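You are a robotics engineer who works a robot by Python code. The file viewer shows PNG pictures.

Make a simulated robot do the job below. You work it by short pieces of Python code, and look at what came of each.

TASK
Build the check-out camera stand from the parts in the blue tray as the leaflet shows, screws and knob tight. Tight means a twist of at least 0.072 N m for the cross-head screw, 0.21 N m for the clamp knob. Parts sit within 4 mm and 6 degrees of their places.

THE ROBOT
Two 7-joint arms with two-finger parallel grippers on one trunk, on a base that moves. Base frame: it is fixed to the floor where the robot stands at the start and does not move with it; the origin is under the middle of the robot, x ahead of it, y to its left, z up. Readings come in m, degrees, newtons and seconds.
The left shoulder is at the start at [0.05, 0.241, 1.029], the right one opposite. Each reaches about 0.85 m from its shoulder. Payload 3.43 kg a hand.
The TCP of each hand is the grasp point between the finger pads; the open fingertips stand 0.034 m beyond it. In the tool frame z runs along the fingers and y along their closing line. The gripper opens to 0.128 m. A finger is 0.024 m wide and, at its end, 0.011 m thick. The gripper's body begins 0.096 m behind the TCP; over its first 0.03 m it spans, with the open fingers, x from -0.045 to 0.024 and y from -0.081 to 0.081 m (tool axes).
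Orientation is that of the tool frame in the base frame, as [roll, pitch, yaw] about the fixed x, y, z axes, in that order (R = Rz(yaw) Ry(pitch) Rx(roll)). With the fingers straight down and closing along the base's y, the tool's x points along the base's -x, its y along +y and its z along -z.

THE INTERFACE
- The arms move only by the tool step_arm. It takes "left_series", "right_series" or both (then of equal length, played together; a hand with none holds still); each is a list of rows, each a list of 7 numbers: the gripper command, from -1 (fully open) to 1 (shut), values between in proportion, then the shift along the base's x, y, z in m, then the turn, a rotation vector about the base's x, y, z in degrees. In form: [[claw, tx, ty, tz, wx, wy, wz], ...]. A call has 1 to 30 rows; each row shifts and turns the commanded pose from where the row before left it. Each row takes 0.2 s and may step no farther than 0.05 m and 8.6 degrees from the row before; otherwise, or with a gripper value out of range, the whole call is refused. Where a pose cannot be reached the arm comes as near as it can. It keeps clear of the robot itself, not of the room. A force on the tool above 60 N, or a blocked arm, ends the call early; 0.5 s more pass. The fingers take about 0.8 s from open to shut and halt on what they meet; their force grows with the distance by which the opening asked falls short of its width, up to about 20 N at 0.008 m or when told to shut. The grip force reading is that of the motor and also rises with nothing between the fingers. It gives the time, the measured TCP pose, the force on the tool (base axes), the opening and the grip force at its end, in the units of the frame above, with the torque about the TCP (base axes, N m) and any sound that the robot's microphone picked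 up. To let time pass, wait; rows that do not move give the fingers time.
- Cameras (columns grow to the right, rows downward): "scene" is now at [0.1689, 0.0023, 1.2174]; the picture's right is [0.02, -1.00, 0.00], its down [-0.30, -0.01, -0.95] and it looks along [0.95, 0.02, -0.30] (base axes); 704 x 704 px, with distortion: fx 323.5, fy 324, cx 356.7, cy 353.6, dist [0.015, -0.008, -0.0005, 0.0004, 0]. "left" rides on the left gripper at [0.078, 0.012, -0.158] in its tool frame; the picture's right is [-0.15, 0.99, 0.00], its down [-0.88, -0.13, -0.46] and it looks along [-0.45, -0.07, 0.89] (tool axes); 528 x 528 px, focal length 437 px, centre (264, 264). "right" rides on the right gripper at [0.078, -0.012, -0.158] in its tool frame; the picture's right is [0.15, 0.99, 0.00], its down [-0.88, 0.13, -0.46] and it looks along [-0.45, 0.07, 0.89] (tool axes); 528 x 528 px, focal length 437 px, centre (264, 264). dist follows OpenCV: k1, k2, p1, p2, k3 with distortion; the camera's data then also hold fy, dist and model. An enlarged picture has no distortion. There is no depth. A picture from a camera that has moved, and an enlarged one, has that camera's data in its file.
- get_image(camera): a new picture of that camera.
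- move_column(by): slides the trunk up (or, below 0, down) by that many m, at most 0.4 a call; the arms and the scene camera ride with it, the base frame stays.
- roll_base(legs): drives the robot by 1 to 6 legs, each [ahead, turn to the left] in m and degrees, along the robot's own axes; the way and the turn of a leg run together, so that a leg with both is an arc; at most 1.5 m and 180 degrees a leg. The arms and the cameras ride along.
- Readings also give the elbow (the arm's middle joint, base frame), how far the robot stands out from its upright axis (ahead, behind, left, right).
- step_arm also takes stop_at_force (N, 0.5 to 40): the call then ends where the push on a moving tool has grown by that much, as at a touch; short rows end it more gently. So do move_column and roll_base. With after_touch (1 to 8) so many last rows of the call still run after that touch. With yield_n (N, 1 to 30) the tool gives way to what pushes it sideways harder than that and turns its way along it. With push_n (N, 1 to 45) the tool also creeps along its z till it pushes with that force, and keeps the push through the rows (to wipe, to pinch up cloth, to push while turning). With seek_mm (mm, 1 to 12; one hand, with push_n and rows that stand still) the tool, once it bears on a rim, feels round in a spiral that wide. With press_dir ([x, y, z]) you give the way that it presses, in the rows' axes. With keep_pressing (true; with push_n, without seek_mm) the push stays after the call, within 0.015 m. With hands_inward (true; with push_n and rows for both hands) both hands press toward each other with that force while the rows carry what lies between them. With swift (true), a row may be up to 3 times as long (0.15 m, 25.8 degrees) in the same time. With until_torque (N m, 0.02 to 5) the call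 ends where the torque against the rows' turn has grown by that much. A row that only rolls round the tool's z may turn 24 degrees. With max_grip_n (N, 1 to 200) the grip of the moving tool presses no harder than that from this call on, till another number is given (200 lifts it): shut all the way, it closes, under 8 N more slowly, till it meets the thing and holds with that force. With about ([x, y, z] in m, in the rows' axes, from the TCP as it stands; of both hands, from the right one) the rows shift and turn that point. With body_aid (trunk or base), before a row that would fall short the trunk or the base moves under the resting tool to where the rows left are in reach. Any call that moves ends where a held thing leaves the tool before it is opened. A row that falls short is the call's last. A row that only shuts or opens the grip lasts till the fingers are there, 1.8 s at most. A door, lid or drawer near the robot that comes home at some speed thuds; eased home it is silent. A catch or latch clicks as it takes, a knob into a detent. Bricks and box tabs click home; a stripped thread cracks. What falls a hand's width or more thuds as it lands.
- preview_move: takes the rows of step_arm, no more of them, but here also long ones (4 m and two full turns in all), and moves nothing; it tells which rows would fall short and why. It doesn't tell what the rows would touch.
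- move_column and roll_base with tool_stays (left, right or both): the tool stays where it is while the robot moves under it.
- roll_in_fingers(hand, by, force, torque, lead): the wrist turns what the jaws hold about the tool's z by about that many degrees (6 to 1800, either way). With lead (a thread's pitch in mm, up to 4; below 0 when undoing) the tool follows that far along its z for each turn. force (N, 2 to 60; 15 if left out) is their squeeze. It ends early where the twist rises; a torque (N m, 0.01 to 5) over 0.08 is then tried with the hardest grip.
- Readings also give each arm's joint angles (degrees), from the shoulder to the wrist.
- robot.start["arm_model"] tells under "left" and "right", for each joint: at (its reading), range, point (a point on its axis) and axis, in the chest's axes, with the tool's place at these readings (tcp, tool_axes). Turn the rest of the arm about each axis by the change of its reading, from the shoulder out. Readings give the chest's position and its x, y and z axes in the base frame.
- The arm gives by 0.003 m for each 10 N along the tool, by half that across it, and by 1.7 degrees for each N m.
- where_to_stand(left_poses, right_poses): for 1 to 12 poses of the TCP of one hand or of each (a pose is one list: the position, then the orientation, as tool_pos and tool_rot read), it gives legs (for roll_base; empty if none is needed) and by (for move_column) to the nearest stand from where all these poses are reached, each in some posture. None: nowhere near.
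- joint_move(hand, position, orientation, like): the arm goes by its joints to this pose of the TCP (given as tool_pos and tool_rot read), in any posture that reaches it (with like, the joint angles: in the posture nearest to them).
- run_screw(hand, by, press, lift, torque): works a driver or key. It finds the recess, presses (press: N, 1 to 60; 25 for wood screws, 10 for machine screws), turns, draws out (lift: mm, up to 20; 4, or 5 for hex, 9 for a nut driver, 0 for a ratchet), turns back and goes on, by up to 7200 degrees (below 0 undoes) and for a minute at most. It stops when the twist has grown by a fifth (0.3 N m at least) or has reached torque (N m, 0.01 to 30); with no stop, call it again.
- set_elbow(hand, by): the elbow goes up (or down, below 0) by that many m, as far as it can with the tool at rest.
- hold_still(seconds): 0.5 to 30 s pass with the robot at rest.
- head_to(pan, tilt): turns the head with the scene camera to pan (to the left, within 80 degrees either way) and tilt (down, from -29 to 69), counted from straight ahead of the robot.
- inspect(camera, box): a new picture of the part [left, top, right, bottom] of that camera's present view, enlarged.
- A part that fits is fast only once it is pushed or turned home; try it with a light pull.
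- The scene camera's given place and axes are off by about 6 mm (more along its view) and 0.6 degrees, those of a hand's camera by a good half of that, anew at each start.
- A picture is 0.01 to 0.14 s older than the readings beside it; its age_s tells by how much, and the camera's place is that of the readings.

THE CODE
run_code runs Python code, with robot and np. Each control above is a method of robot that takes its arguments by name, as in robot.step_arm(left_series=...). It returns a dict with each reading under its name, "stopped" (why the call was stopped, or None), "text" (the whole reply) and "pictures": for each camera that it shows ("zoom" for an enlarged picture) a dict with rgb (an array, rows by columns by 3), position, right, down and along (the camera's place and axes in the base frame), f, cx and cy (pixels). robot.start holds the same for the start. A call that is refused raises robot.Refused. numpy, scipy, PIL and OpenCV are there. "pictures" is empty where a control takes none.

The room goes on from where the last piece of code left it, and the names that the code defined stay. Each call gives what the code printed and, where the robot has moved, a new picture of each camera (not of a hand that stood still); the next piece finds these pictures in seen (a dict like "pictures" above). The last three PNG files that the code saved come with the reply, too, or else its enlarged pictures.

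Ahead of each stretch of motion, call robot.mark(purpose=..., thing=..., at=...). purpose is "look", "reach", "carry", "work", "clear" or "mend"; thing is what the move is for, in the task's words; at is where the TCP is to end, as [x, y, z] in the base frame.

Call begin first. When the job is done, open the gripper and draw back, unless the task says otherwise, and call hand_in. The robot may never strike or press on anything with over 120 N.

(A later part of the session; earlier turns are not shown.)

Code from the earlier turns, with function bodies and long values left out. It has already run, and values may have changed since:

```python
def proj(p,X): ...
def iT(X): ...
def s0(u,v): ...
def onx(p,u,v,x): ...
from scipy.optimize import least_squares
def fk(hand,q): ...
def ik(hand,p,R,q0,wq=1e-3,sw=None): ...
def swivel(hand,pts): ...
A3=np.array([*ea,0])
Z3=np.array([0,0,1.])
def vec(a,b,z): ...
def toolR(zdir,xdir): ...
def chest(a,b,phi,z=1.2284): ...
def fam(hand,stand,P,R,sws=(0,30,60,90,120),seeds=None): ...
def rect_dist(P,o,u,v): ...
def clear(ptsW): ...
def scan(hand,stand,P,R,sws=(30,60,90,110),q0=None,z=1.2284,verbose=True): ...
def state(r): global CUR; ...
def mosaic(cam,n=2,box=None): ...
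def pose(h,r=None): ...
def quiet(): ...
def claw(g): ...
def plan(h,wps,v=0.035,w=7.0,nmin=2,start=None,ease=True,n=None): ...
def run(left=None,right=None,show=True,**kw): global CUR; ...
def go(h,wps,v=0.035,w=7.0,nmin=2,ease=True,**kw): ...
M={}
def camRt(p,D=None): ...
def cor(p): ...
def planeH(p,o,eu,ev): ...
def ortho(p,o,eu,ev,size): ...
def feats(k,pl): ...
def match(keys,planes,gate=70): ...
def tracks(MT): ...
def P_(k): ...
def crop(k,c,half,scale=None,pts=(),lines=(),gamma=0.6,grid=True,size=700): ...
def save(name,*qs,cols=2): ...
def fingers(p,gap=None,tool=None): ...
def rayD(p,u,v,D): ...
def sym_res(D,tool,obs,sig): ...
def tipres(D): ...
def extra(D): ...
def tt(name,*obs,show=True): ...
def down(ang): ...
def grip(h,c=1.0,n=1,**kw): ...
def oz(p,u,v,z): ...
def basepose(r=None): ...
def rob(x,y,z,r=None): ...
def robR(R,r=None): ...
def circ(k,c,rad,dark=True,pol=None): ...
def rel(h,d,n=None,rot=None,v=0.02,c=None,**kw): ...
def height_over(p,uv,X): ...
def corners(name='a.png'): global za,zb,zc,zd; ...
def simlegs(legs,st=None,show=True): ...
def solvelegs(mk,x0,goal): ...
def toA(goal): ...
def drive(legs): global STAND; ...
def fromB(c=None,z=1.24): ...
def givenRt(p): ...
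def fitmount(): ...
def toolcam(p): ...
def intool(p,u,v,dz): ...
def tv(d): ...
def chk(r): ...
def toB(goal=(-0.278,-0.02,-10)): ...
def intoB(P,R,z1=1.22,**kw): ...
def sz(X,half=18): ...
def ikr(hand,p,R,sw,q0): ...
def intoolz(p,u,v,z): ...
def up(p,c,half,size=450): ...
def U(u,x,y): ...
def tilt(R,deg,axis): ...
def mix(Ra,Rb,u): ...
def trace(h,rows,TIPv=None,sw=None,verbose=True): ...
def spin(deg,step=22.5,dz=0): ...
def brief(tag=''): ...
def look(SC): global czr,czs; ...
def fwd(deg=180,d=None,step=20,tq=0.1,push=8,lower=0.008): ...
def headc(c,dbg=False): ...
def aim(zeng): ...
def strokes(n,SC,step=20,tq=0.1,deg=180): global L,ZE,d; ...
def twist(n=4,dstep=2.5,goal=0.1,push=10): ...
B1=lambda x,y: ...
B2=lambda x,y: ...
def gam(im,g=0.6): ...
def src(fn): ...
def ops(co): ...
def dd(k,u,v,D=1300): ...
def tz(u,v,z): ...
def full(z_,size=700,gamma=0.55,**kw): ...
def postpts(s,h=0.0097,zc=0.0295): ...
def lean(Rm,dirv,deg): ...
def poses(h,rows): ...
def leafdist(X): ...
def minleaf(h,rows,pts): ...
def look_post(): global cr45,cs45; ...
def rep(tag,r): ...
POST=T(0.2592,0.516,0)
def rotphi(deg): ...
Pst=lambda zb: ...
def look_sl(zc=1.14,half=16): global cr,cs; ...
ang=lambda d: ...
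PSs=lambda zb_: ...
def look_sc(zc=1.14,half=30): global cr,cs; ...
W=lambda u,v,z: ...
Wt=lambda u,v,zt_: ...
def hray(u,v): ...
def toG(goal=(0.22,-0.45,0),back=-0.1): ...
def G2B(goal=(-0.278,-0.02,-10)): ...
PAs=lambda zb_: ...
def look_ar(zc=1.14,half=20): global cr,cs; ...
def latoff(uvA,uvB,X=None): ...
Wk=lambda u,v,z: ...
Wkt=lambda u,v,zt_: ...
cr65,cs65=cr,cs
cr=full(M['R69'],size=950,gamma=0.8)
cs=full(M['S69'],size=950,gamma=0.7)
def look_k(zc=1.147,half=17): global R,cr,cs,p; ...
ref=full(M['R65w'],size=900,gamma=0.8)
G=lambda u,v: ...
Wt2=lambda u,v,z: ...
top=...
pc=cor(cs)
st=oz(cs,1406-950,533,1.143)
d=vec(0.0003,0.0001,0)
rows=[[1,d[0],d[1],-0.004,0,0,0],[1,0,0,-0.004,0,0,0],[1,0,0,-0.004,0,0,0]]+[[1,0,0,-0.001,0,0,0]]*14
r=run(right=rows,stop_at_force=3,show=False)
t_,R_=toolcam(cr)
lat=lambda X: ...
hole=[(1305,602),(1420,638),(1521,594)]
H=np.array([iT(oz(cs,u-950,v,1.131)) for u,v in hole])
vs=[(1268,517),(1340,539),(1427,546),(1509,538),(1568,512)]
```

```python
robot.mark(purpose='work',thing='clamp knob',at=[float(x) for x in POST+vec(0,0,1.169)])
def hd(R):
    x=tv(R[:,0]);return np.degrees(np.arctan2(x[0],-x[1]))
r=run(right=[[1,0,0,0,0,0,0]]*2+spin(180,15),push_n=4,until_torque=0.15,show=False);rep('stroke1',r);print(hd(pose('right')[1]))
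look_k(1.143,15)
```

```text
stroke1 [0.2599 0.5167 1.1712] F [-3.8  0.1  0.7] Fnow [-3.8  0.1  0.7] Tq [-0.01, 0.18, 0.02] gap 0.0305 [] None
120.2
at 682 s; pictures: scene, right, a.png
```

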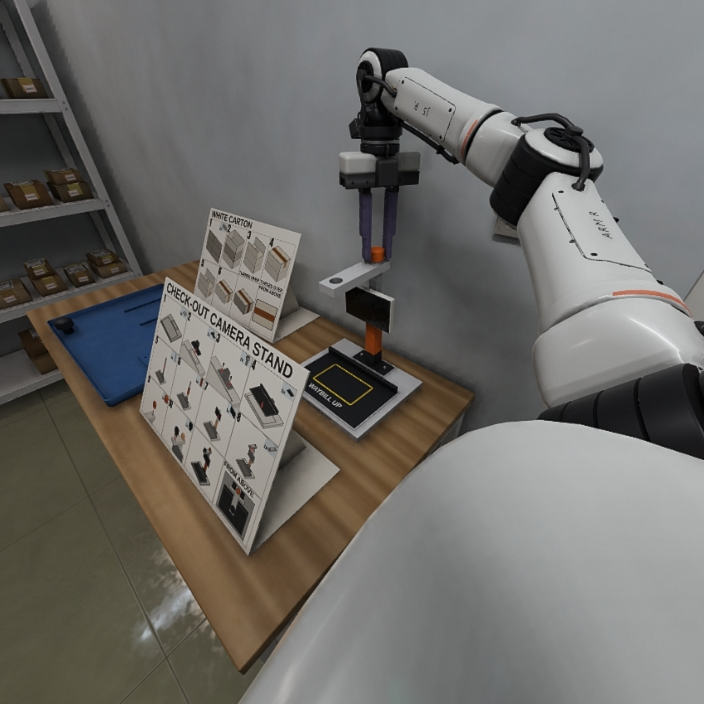

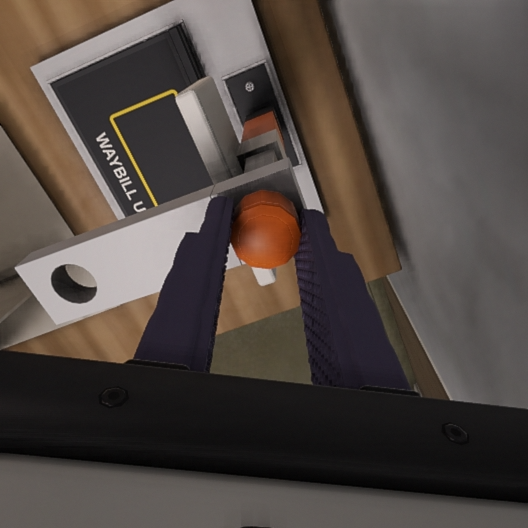

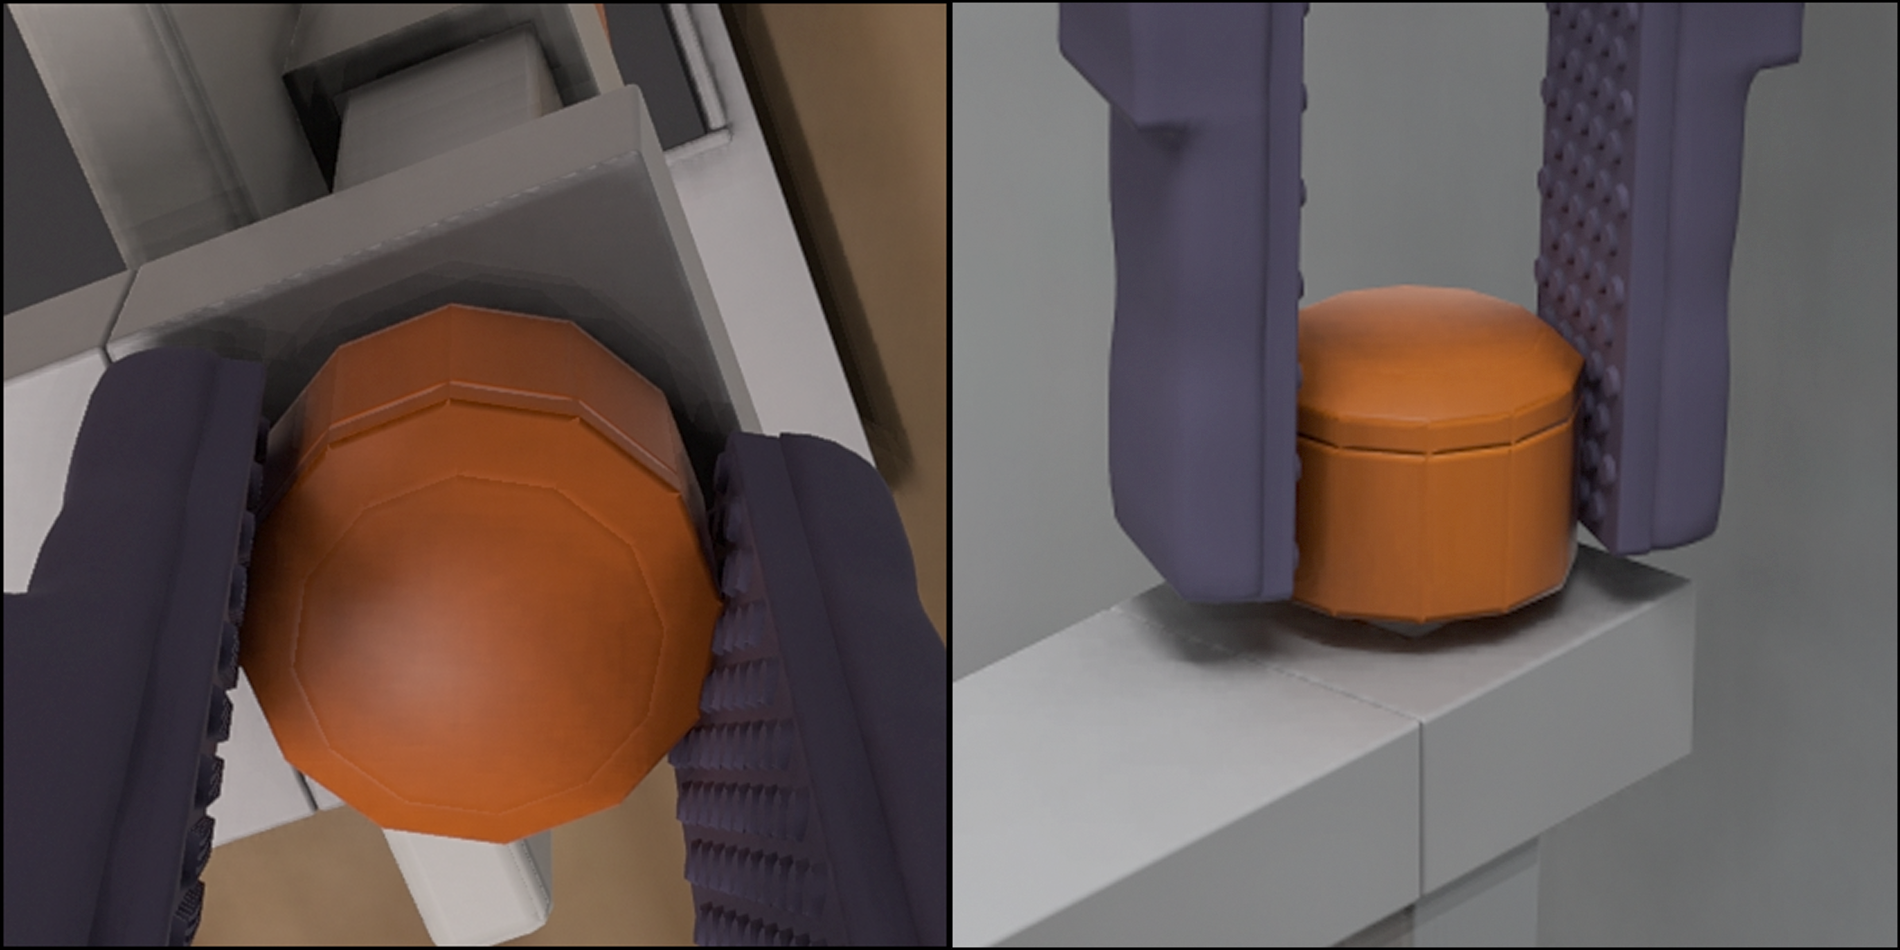

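```python
def back(deg=180,d=(0,0,0)):
    n=int(np.ceil(deg/22.5));c=claw(0.040);d=np.array(d)/n
    return run(right=[[c,0,0,0,0,0,0]]+[[c,*d,0,0,deg/n]]*n,show=False)
def lk(tag):
    q=full(sz(POST+vec(0,0,1.137),12),size=640,gamma=0.7);KS.append(q);return q
KS=[]
r=back(180,vec(-0.0004,0,0));rep('back',r);print(hd(pose('right')[1]));lk('open')
r=grip('right',show=False);rep('shut',r)
r=run(right=spin(180,22.5,dz=-0.0006),until_torque=0.12,show=False);rep('stroke2',r);print(hd(pose('right')[1]));lk('s2')
save('a.png',*KS,cols=2)
```

```text
back [0.2608 0.516  1.1704] F [ 0.1 -0.8  0.2] Fnow [ 0.1 -0.8  0.2] Tq [0.01, 0.01, -0.02] gap 0.0395 [] None
-60.19999999999998
shut [0.2592 0.5166 1.1709] F [-0.6  1.   0.3] Fnow [0.1 2.5 0.2] Tq [-0.08, -0.01, 0.02] gap 0.0307 [] None
stroke2 [0.2589 0.5162 1.1704] F [-1.7  2.4  1.5] Fnow [-1.7  2.4  1.5] Tq [-0.03, 0.01, 0.01] gap 0.0305 [] None
120.3
at 688 s; pictures: scene, a.png
```

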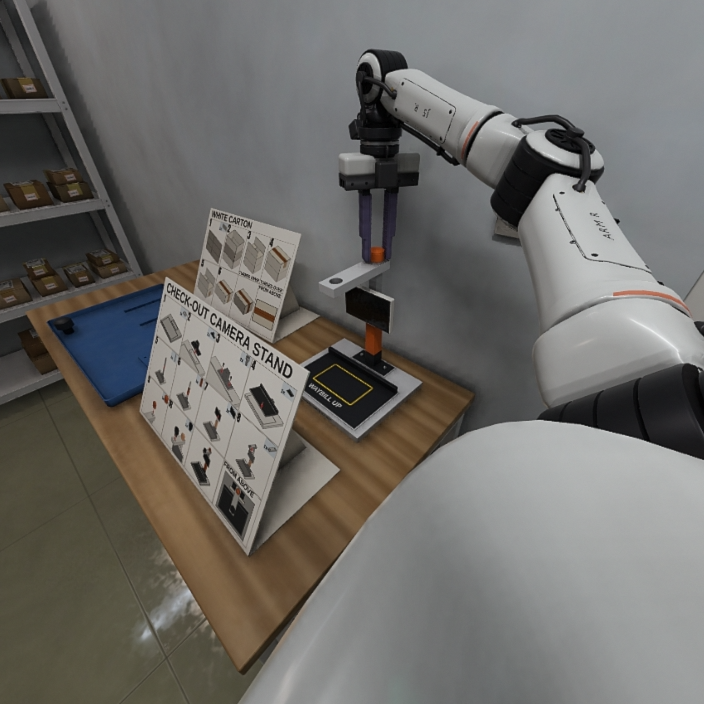

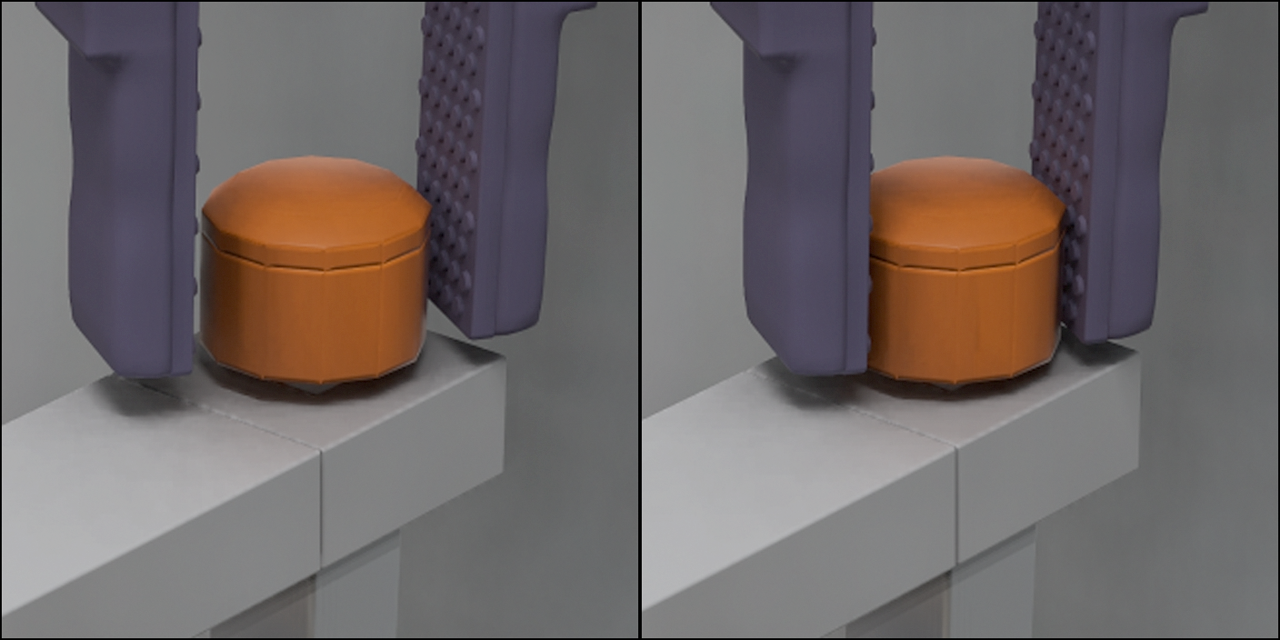

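```python
def gapk(q,seam,rear,vert):
    s=oz(q,*seam,1.131);e=oz(q,*rear,1.131);b=(e-s)/np.linalg.norm(e-s);a=np.cross(b,Z3);a*=np.sign(a@A3)
    c=(s+e)/2+a*0.0199
    f=lambda z:np.linalg.norm((oz(q,*vert,z[0])-c)[:2])-0.016
    zs=np.arange(1.129,1.139,0.0001);v=np.array([f([z]) for z in zs]);i=np.where(np.diff(np.sign(v))>0)[0]
    print('len',np.linalg.norm(e-s).round(4),'c',iT(c).round(4),'gap mm',((zs[i]-1.131)*1000).round(1),'arm heading',ang(tv(b)))
gapk(KS[0],(321,451),(505,357),(322,382));gapk(KS[1],(316,447),(499,352),(314,382))
print([ (q['cx'],q['cy'],q['f']) for q in KS])
```

```text
len 0.0429 c [0.2603 0.5131 1.131 ] gap mm [4.3] arm heading 86.68
len 0.0431 c [0.2609 0.5131 1.131 ] gap mm [3.7] arm heading 86.35
[(np.float64(34.27272727272727), np.float64(1677.272727272727), 4560.545454545455), (np.float64(34.27272727272727), np.float64(1663.3636363636365), 4560.545454545455)]
at 688 s; pictures: none, as the robot has not moved
```

```python
KS=KS[-1:]
def stroke(step=22.5,ut=0.1,dz=-0.0006):
    a0=hd(pose('right')[1])
    deg=30*round((a0+60)/30)
    r=back(deg)
    r=grip('right',show=False)
    r=run(right=spin(180 if a0>100 else deg,step,dz=dz),until_torque=ut,show=False);rep('stroke',r);print('   ',hd(pose('right')[1]))
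    return r
for i in range(3):
    r=stroke();lk('s')
    if r['stopped']: break
save('a.png',*KS,cols=2)
```

```text
stroke [0.2588 0.5163 1.1691] F [-4.8  1.6 -0.6] Fnow [-4.8  1.6 -0.6] Tq [0.04, -0.01, 0.04] gap 0.0309 [] None
    120.2
stroke [0.2592 0.5167 1.1685] F [-3.7  1.7 -0.9] Fnow [-3.7  1.7 -0.9] Tq [0.03, -0.02, 0.0] gap 0.0304 [] None
    120.3
stroke [0.2588 0.5162 1.1687] F [-2.   3.1  1.9] Fnow [-2.   3.1  1.9] Tq [-0.01, 0.04, 0.02] gap 0.0307 [] None
    120.2
at 706 s; pictures: scene, a.png
```

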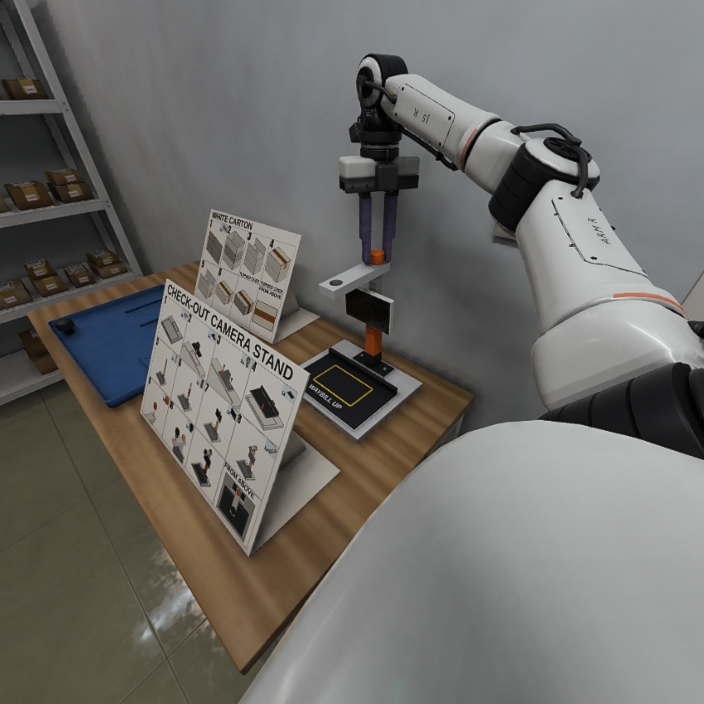

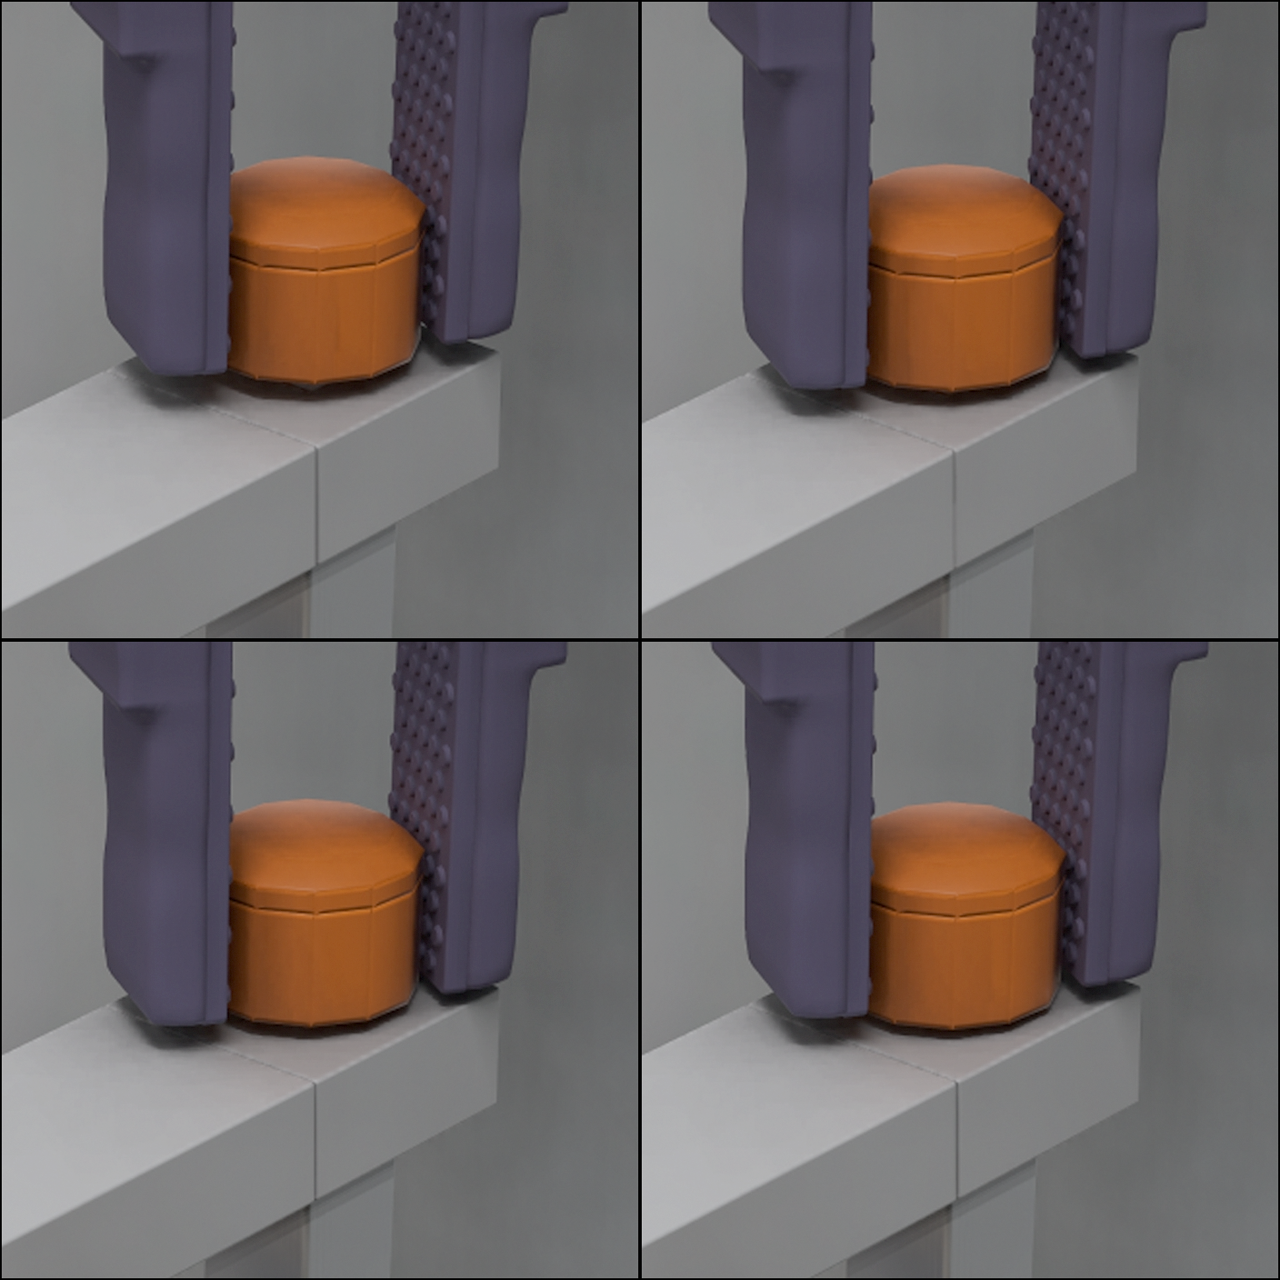

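```python
KS=KS[-1:]
def stroke(step=22.5,ut=0.1,dz=-0.0005,d=(0,0,0),up=0.0005):
    a0=hd(pose('right')[1])
    deg=30*round((a0+60)/30)
    r=back(deg,np.array(d)+[0,0,up])
    r=grip('right',show=False);rep('shut',r)
    r=run(right=spin(180,step,dz=dz),until_torque=ut,show=False);rep('stroke',r);print('   ',hd(pose('right')[1]))
    return r
for i in range(3):
    r=stroke(d=vec(-0.0003,0.0003,0) if i==0 else (0,0,0));lk('s')
    if r['stopped']: break
save('a.png',*KS,cols=2)
```

```text
shut [0.26   0.5162 1.1669] F [-0.4  0.   0.4] Fnow [-0.1  0.6  0.3] Tq [-0.02, 0.03, 0.03] gap 0.0304 [] None
stroke [0.26   0.5162 1.1664] F [-0.5  1.1 -0.1] Fnow [-0.5  1.1 -0.1] Tq [0.0, 0.02, 0.04] gap 0.0304 [] None
    120.00000000000001
shut [0.2591 0.5174 1.1677] F [-0.   0.1  0.1] Fnow [ 0.3  1.2 -0.3] Tq [-0.02, 0.01, 0.0] gap 0.0303 [] None
stroke [0.2594 0.5176 1.1672] F [0.5 1.2 2.2] Fnow [0.5 1.2 2.2] Tq [-0.04, 0.0, 0.01] gap 0.0303 [] None
    120.2
shut [0.2596 0.5176 1.1675] F [ 0.  -0.4  0.1] Fnow [ 0.4 -0.1  0.3] Tq [-0.01, 0.0, 0.0] gap 0.0308 [] None
stroke [0.2594 0.5173 1.1673] F [-2.2 -2.8  0.6] Fnow [-2.2 -2.8  0.6] Tq [-0.04, -0.09, 0.06] gap 0.0308 [] None
    120.2
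at 724 s; pictures: scene, a.png
```

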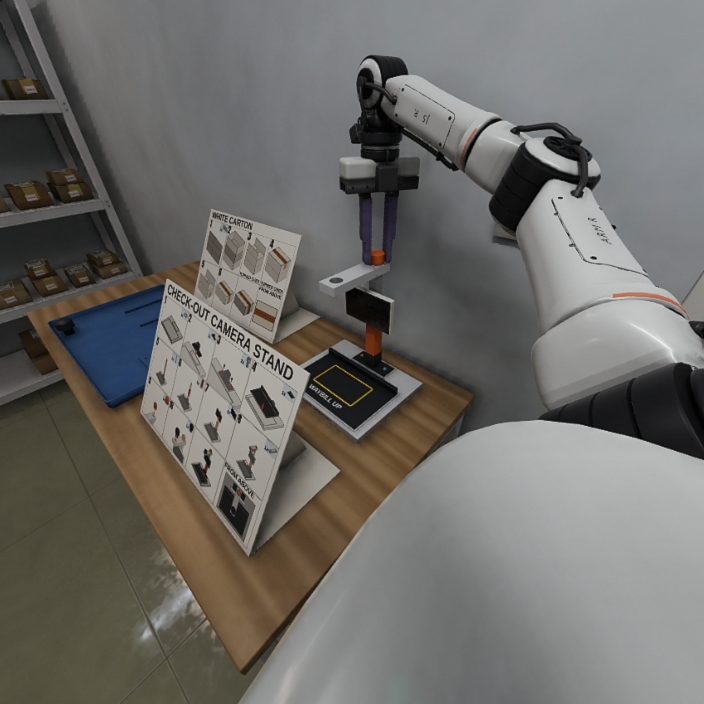

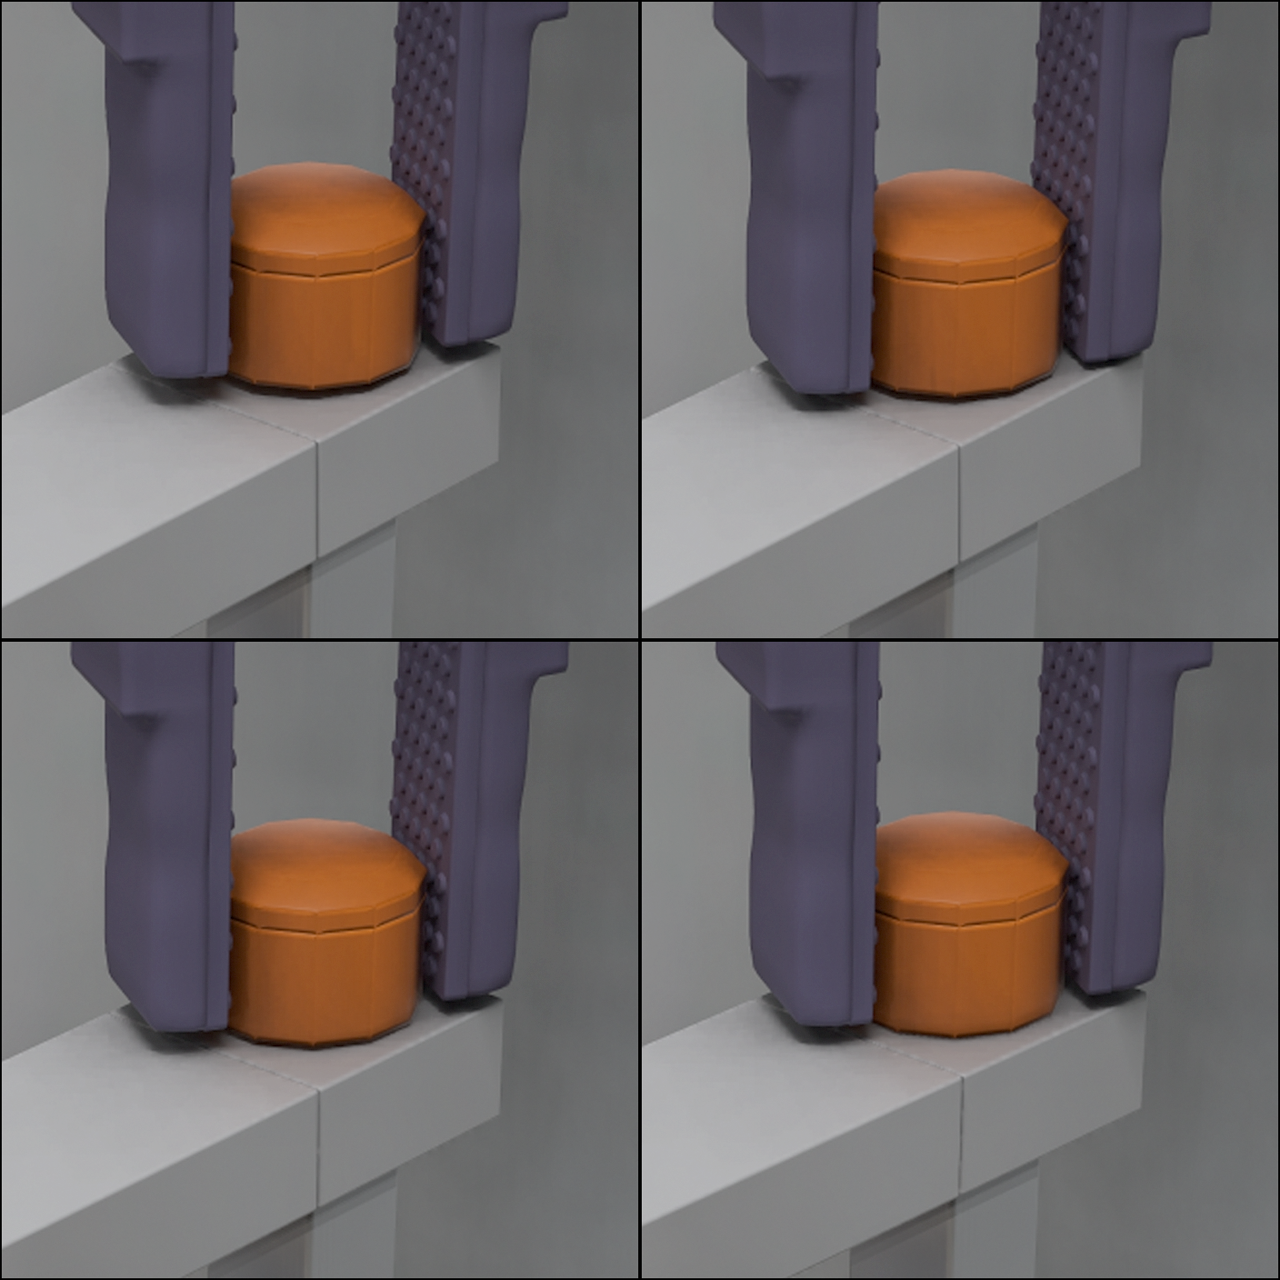

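```python
KS=KS[-1:]
r=back(150,vec(0,-0.0002,0.001));rep('back',r);print(hd(pose('right')[1]))
T0=[robot.hold_still(seconds=0.5)]
print([ (k,v) for k,v in T0[0].items() if 'right' in k and ('torque' in k or 'force' in k)])
r=grip('right',show=False);rep('shut',r)
r=run(right=spin(150,5,dz=-0.0003),until_torque=0.2,show=False);rep('slow',r);print('   ',hd(pose('right')[1]));lk('s')
M['R70']=mosaic('right',1,[150,120,380,350])
save('a.png',*KS,full(M['R70'],size=640,gamma=0.8),cols=3)
```

```text
back [0.2597 0.5169 1.1674] F [-0.1  0.4  0.2] Fnow [-0.1  0.4  0.2] Tq [0.05, 0.0, 0.0] gap 0.0394 [] None
-30.09999999999998
[('right_wrist_force', [0.2, -0.2, 0.4]), ('right_mean force', [-0.05, 0.03, -0.17]), ('right_wrist_torque', [0.0, 0.01, 0.01]), ('right_grasp_force', 0.1)]
shut [0.2597 0.5169 1.1673] F [-0.3 -0.2  0.1] Fnow [-0.7  0.6 -0.5] Tq [0.01, -0.01, 0.0] gap 0.0306 [] None
slow [0.2599 0.5174 1.167 ] F [-0.1  0.2  0.5] Fnow [-0.1  0.2  0.5] Tq [-0.03, -0.04, -0.19] gap 0.0306 [] stopped in row 20 (right hand): the torque grew by the amount asked; the commanded pose is now the measured one
    64.8
at 732 s; pictures: scene, right, a.png
```

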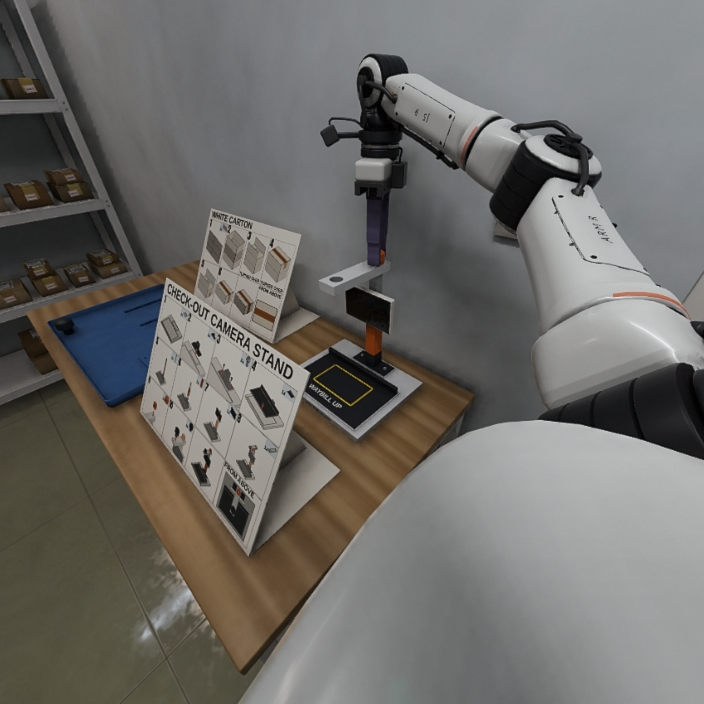

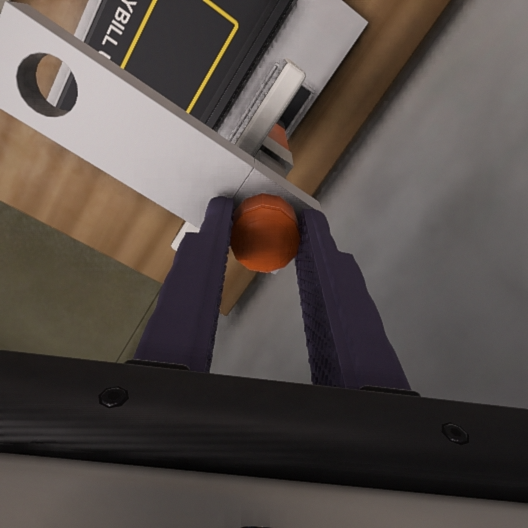

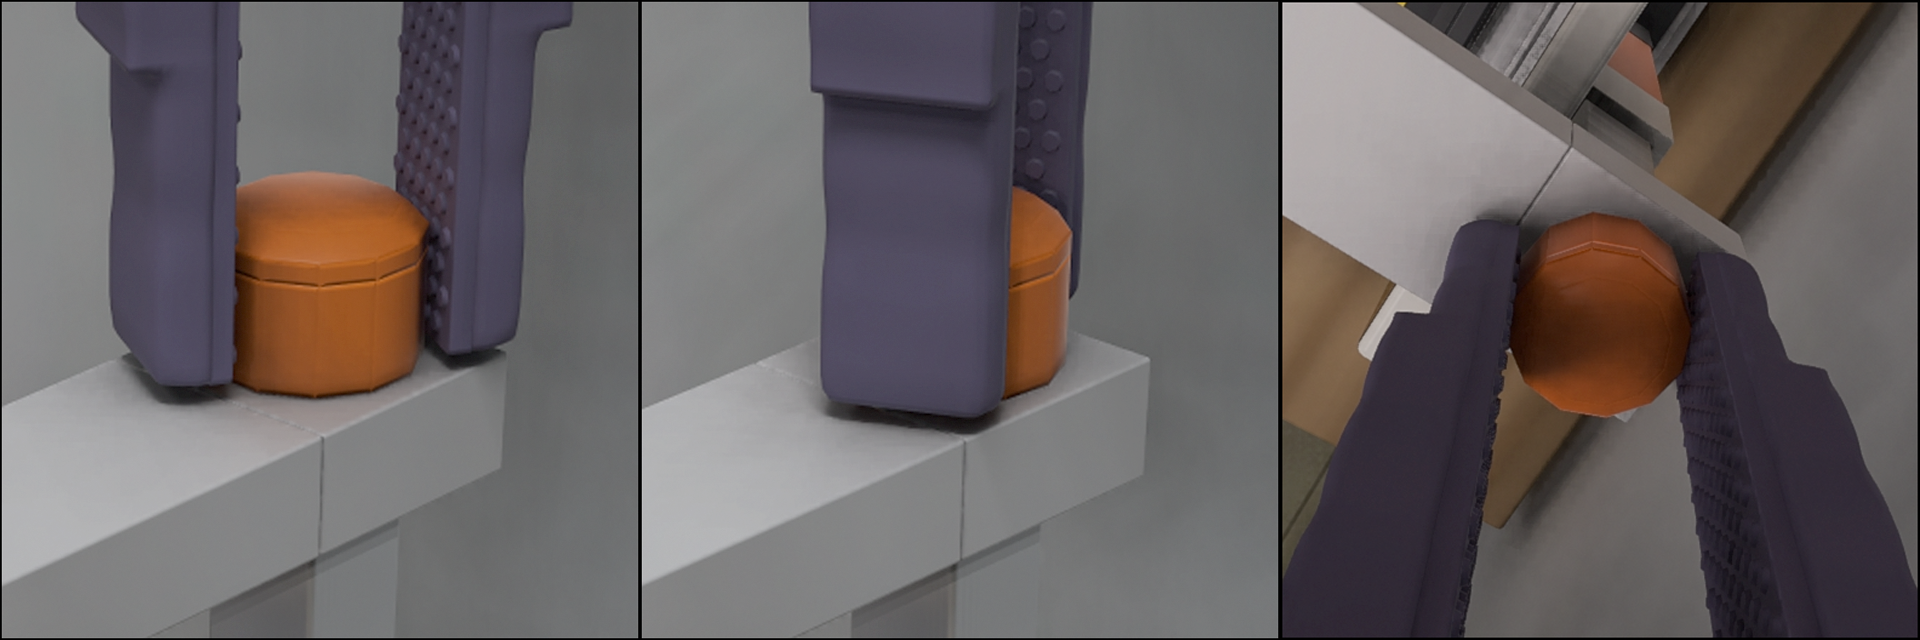

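```python
def tw(step):
    r=run(right=[[1,0,0,0,0,0,-step],[1,0,0,0,0,0,0],[1,0,0,0,0,0,0]],show=False)
    ts=[r['right_wrist_torque'][2]]+[robot.hold_still(seconds=0.5)['right_wrist_torque'][2]]
    print(step,'hd',round(hd(pose('right')[1]),1),'Tz',ts,'gap',r['right_finger_gap'],'F',tv(np.array(r['right_wrist_force'])).round(1),[(k,r[k]) for k in r if 'heard' in k or 'sound' in k])
    return np.mean(ts)
for i in range(4):
    t=tw(2.0)
    if t>0.27: break
```

```text
2.0 hd 65.9 Tz [0.22, 0.18] gap 0.0306 F [-0.8 -0.8 -2.5] []
2.0 hd 67.9 Tz [0.2, 0.2] gap 0.0306 F [-1.6 -0.1 -5.4] []
2.0 hd 69.8 Tz [0.28, 0.18] gap 0.0306 F [-1.6 -1.3 -5. ] []
2.0 hd 72.4 Tz [0.1, 0.09] gap 0.0306 F [ 0.6  0.1 -0.7] [('heard', 'pop')]
at 737 s; pictures: scene, right
```

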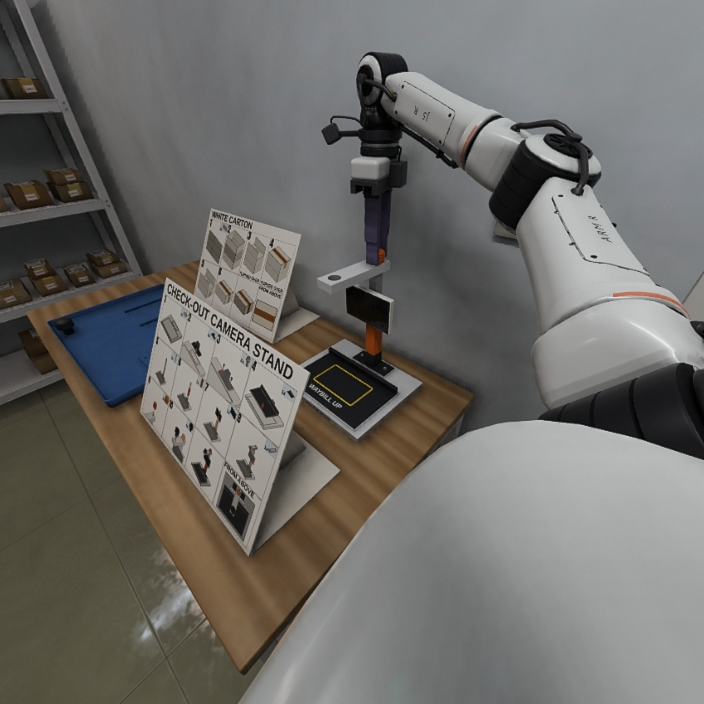

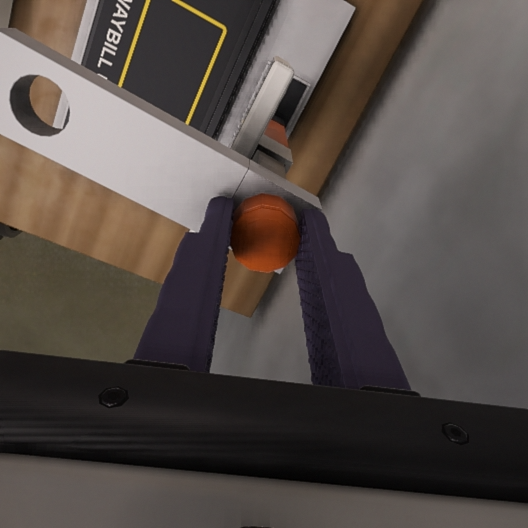

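```python
print(iT(pose('right')[0]))
M['S71']=sz(POST+vec(0,-0.03,1.0),80)
M['R71']=mosaic('right',2)
M['S71b']=sz(POST+vec(0,0,0.90),26)
save('a.png',full(M['S71'],size=950,gamma=0.65),full(M['R71'],size=950,gamma=0.8))
save('b.png',full(M['S71b'],size=950,gamma=0.5),full(M['S65w'],size=950,gamma=0.65))
```

```text
[0.2602 0.5164 1.1692]
at 737 s; pictures: a.png, b.png
```

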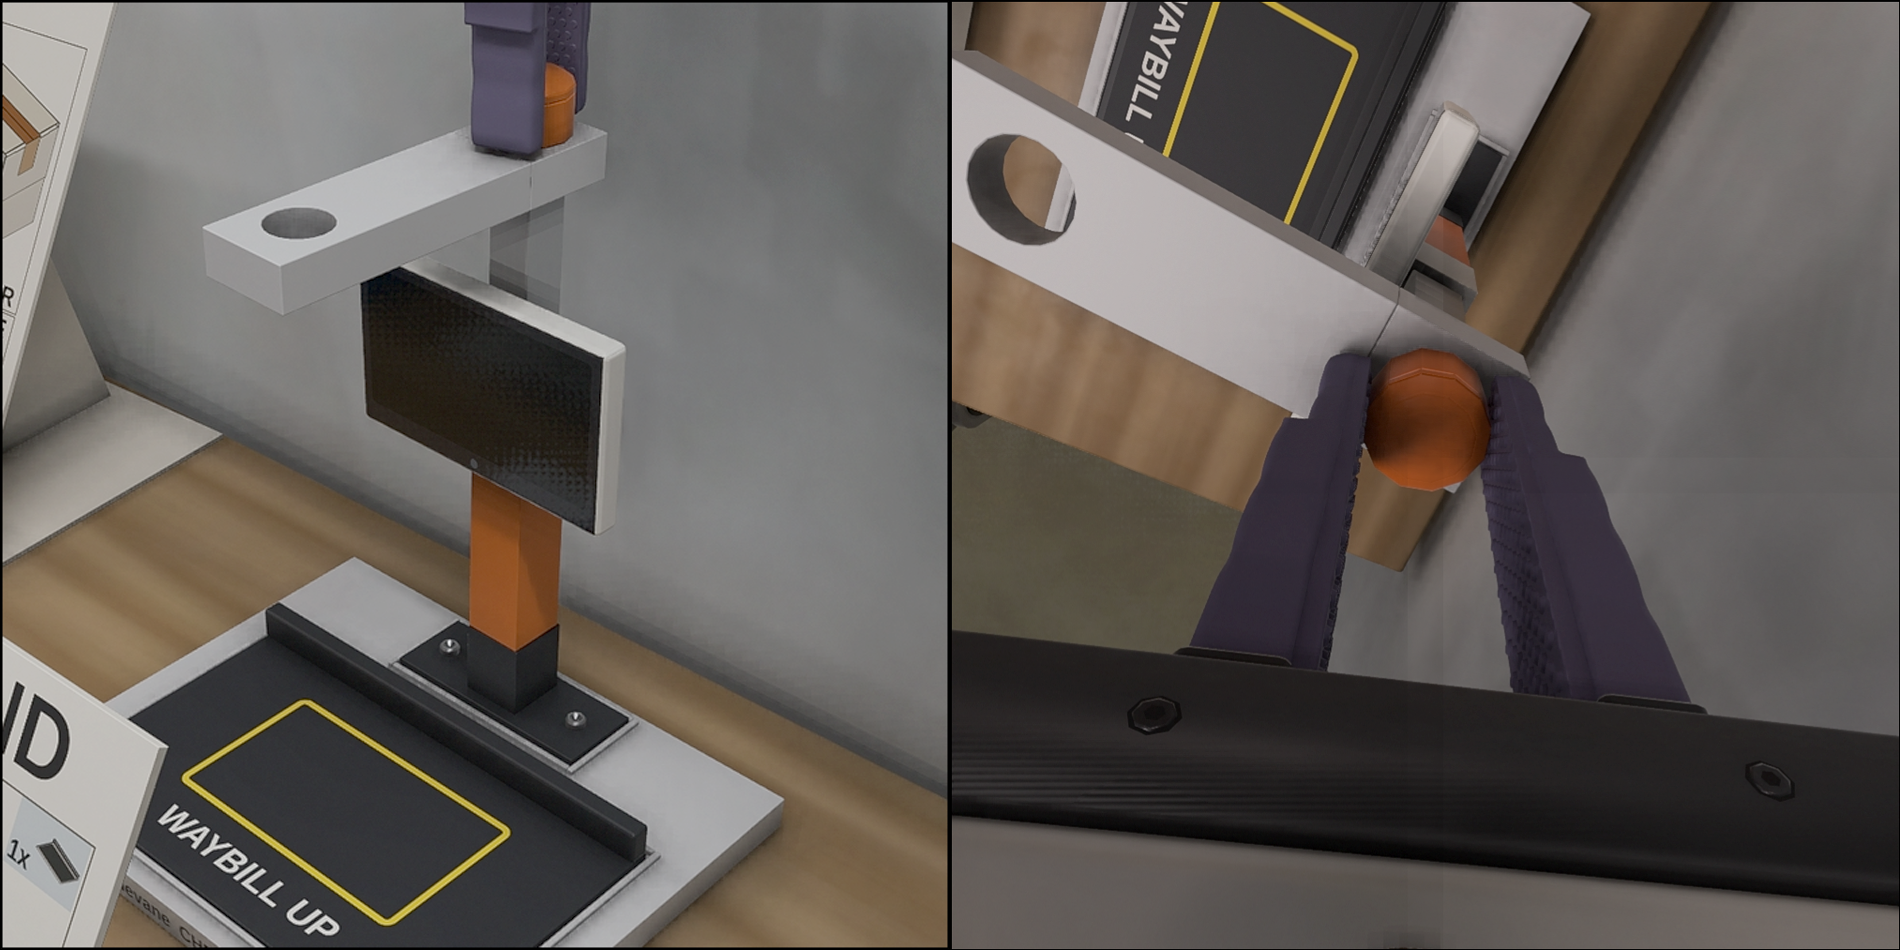

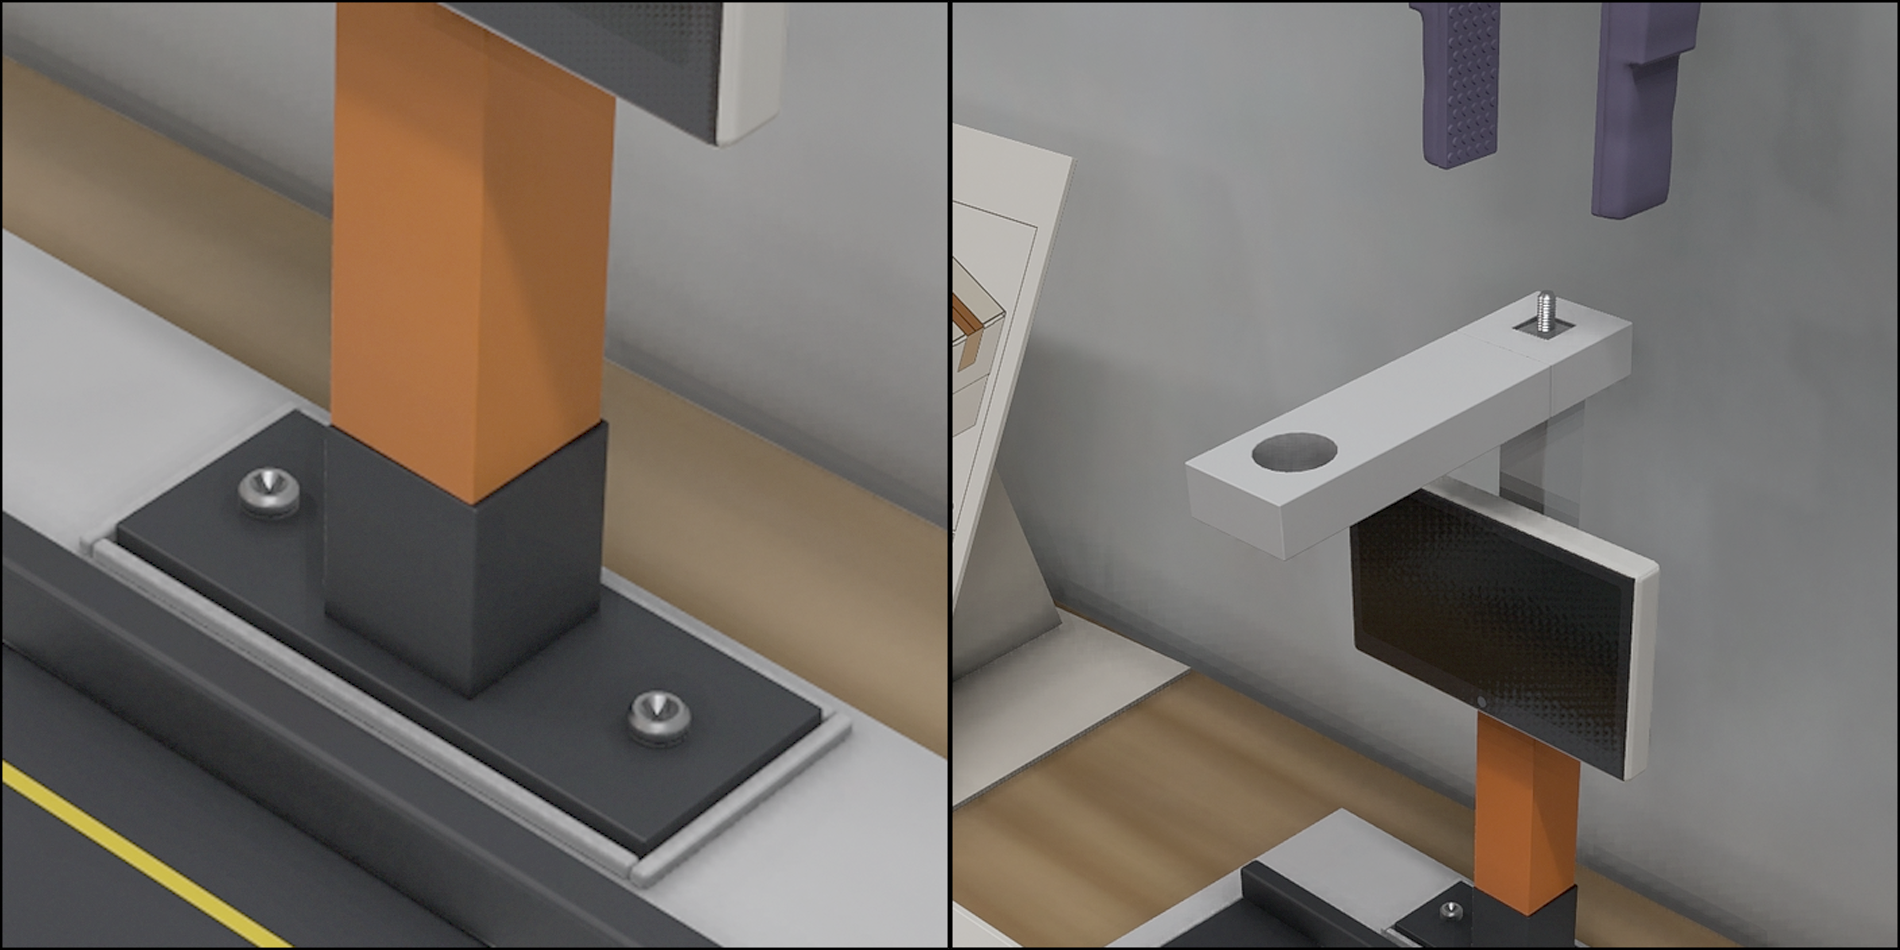

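```python
q=full(M['R71'],size=950,gamma=0.8);s=full(M['S71'],size=950,gamma=0.65)
H=lambda pic,a,b,z,off=950:ang(tv(oz(pic,b[0]-off,b[1],z)-oz(pic,a[0]-off,a[1],z)))
print('hand: arm top edge',H(q,(955,60),(1395,299),1.133),'arm far edge',H(q,(955,235),(1290,413),1.133))
print('hand: yellow long',H(q,(1286,222),(1357,52),0.87),' short',H(q,(1272,3),(1350,45),0.87),'base rear edge',H(q,(1500,205),(1590,12),0.866),'table rear',H(q,(1402,571),(1706,3),0.85))
print('hand: screen top',H(q,(1385,283),(1478,128),1.078))
print('scene: arm',H(s,(283,266),(606,131),1.133,0),'yellow',H(s,(506,831),(305,702),0.87,0),H(s,(387,922),(506,831),0.87,0),'base',H(s,(783,800),(354,558),0.866,0),'screen',H(s,(608,349),(385,268),1.078,0))
s0=full(M['S65w'],size=950,gamma=0.65)
print('before: arm',H(s0,(1281,505),(1631,323),1.131),'screen',H(s0,(1639,577),(1414,489),1.078),'base left-rear corner',iT(oz(s0,1341-950,808,0.866)),'now',iT(oz(s,354,558,0.866)),'right-rear now',iT(oz(s,783,800,0.866)))
ref=full(M['R65w'],size=900,gamma=0.8)
print('before hand: arm',H(ref,(1328,3),(1286,390),1.131,900),'platen bar',H(ref,(1175,118),(1535,172),0.875,900),'base corners',iT(oz(ref,1146-900,222,0.866)),iT(oz(ref,1531-900,279,0.866)),'table',H(ref,(1008,296),(1797,370),0.85,900))
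print('now hand base corner',iT(oz(q,1590-950,12,0.866)))
```

```text
hand: arm top edge 92.75 arm far edge 94.85
hand: yellow long 0.98  short 89.53 base rear edge -2.3 table rear -1.6
hand: screen top 5.72
scene: arm 92.18 yellow 0.53 90.31 base 0.53 screen -4.13
before: arm 86.53 screen -1.96 base left-rear corner [0.3923 0.5463 0.866 ] now [0.3917 0.5458 0.866 ] right-rear now [0.1326 0.5434 0.866 ]
before hand: arm 90.13 platen bar 0.12 base corners [0.1312 0.5455 0.866 ] [0.3903 0.5481 0.866 ] table -2.16
now hand base corner [0.3881 0.5467 0.866 ]
at 737 s; pictures: none, as the robot has not moved
```

```python
M['S71c']=sz(POST+vec(0,0,1.095),16)
c1=full(M['S71c'],size=950,gamma=0.9)
def stretch(q,lo=60,hi=200):
    return np.clip((q['rgb'].astype(float)-lo)*255/(hi-lo),0,255).astype(np.uint8)
save('a.png',stretch(c1,50,190),stretch(cs65,60,200))
r70=full(M['R70'],size=950,gamma=0.8)
save('b.png',r70,q)
hc=oz(q,1021-950,189,1.133);t_,R_=toolcam(q)
print(iT(hc),iT(t_),ang(tv(t_-hc)))
```

```text
[0.266  0.4103 1.133 ] [0.2593 0.5184 1.1683] 93.52
at 737 s; pictures: a.png, b.png
```

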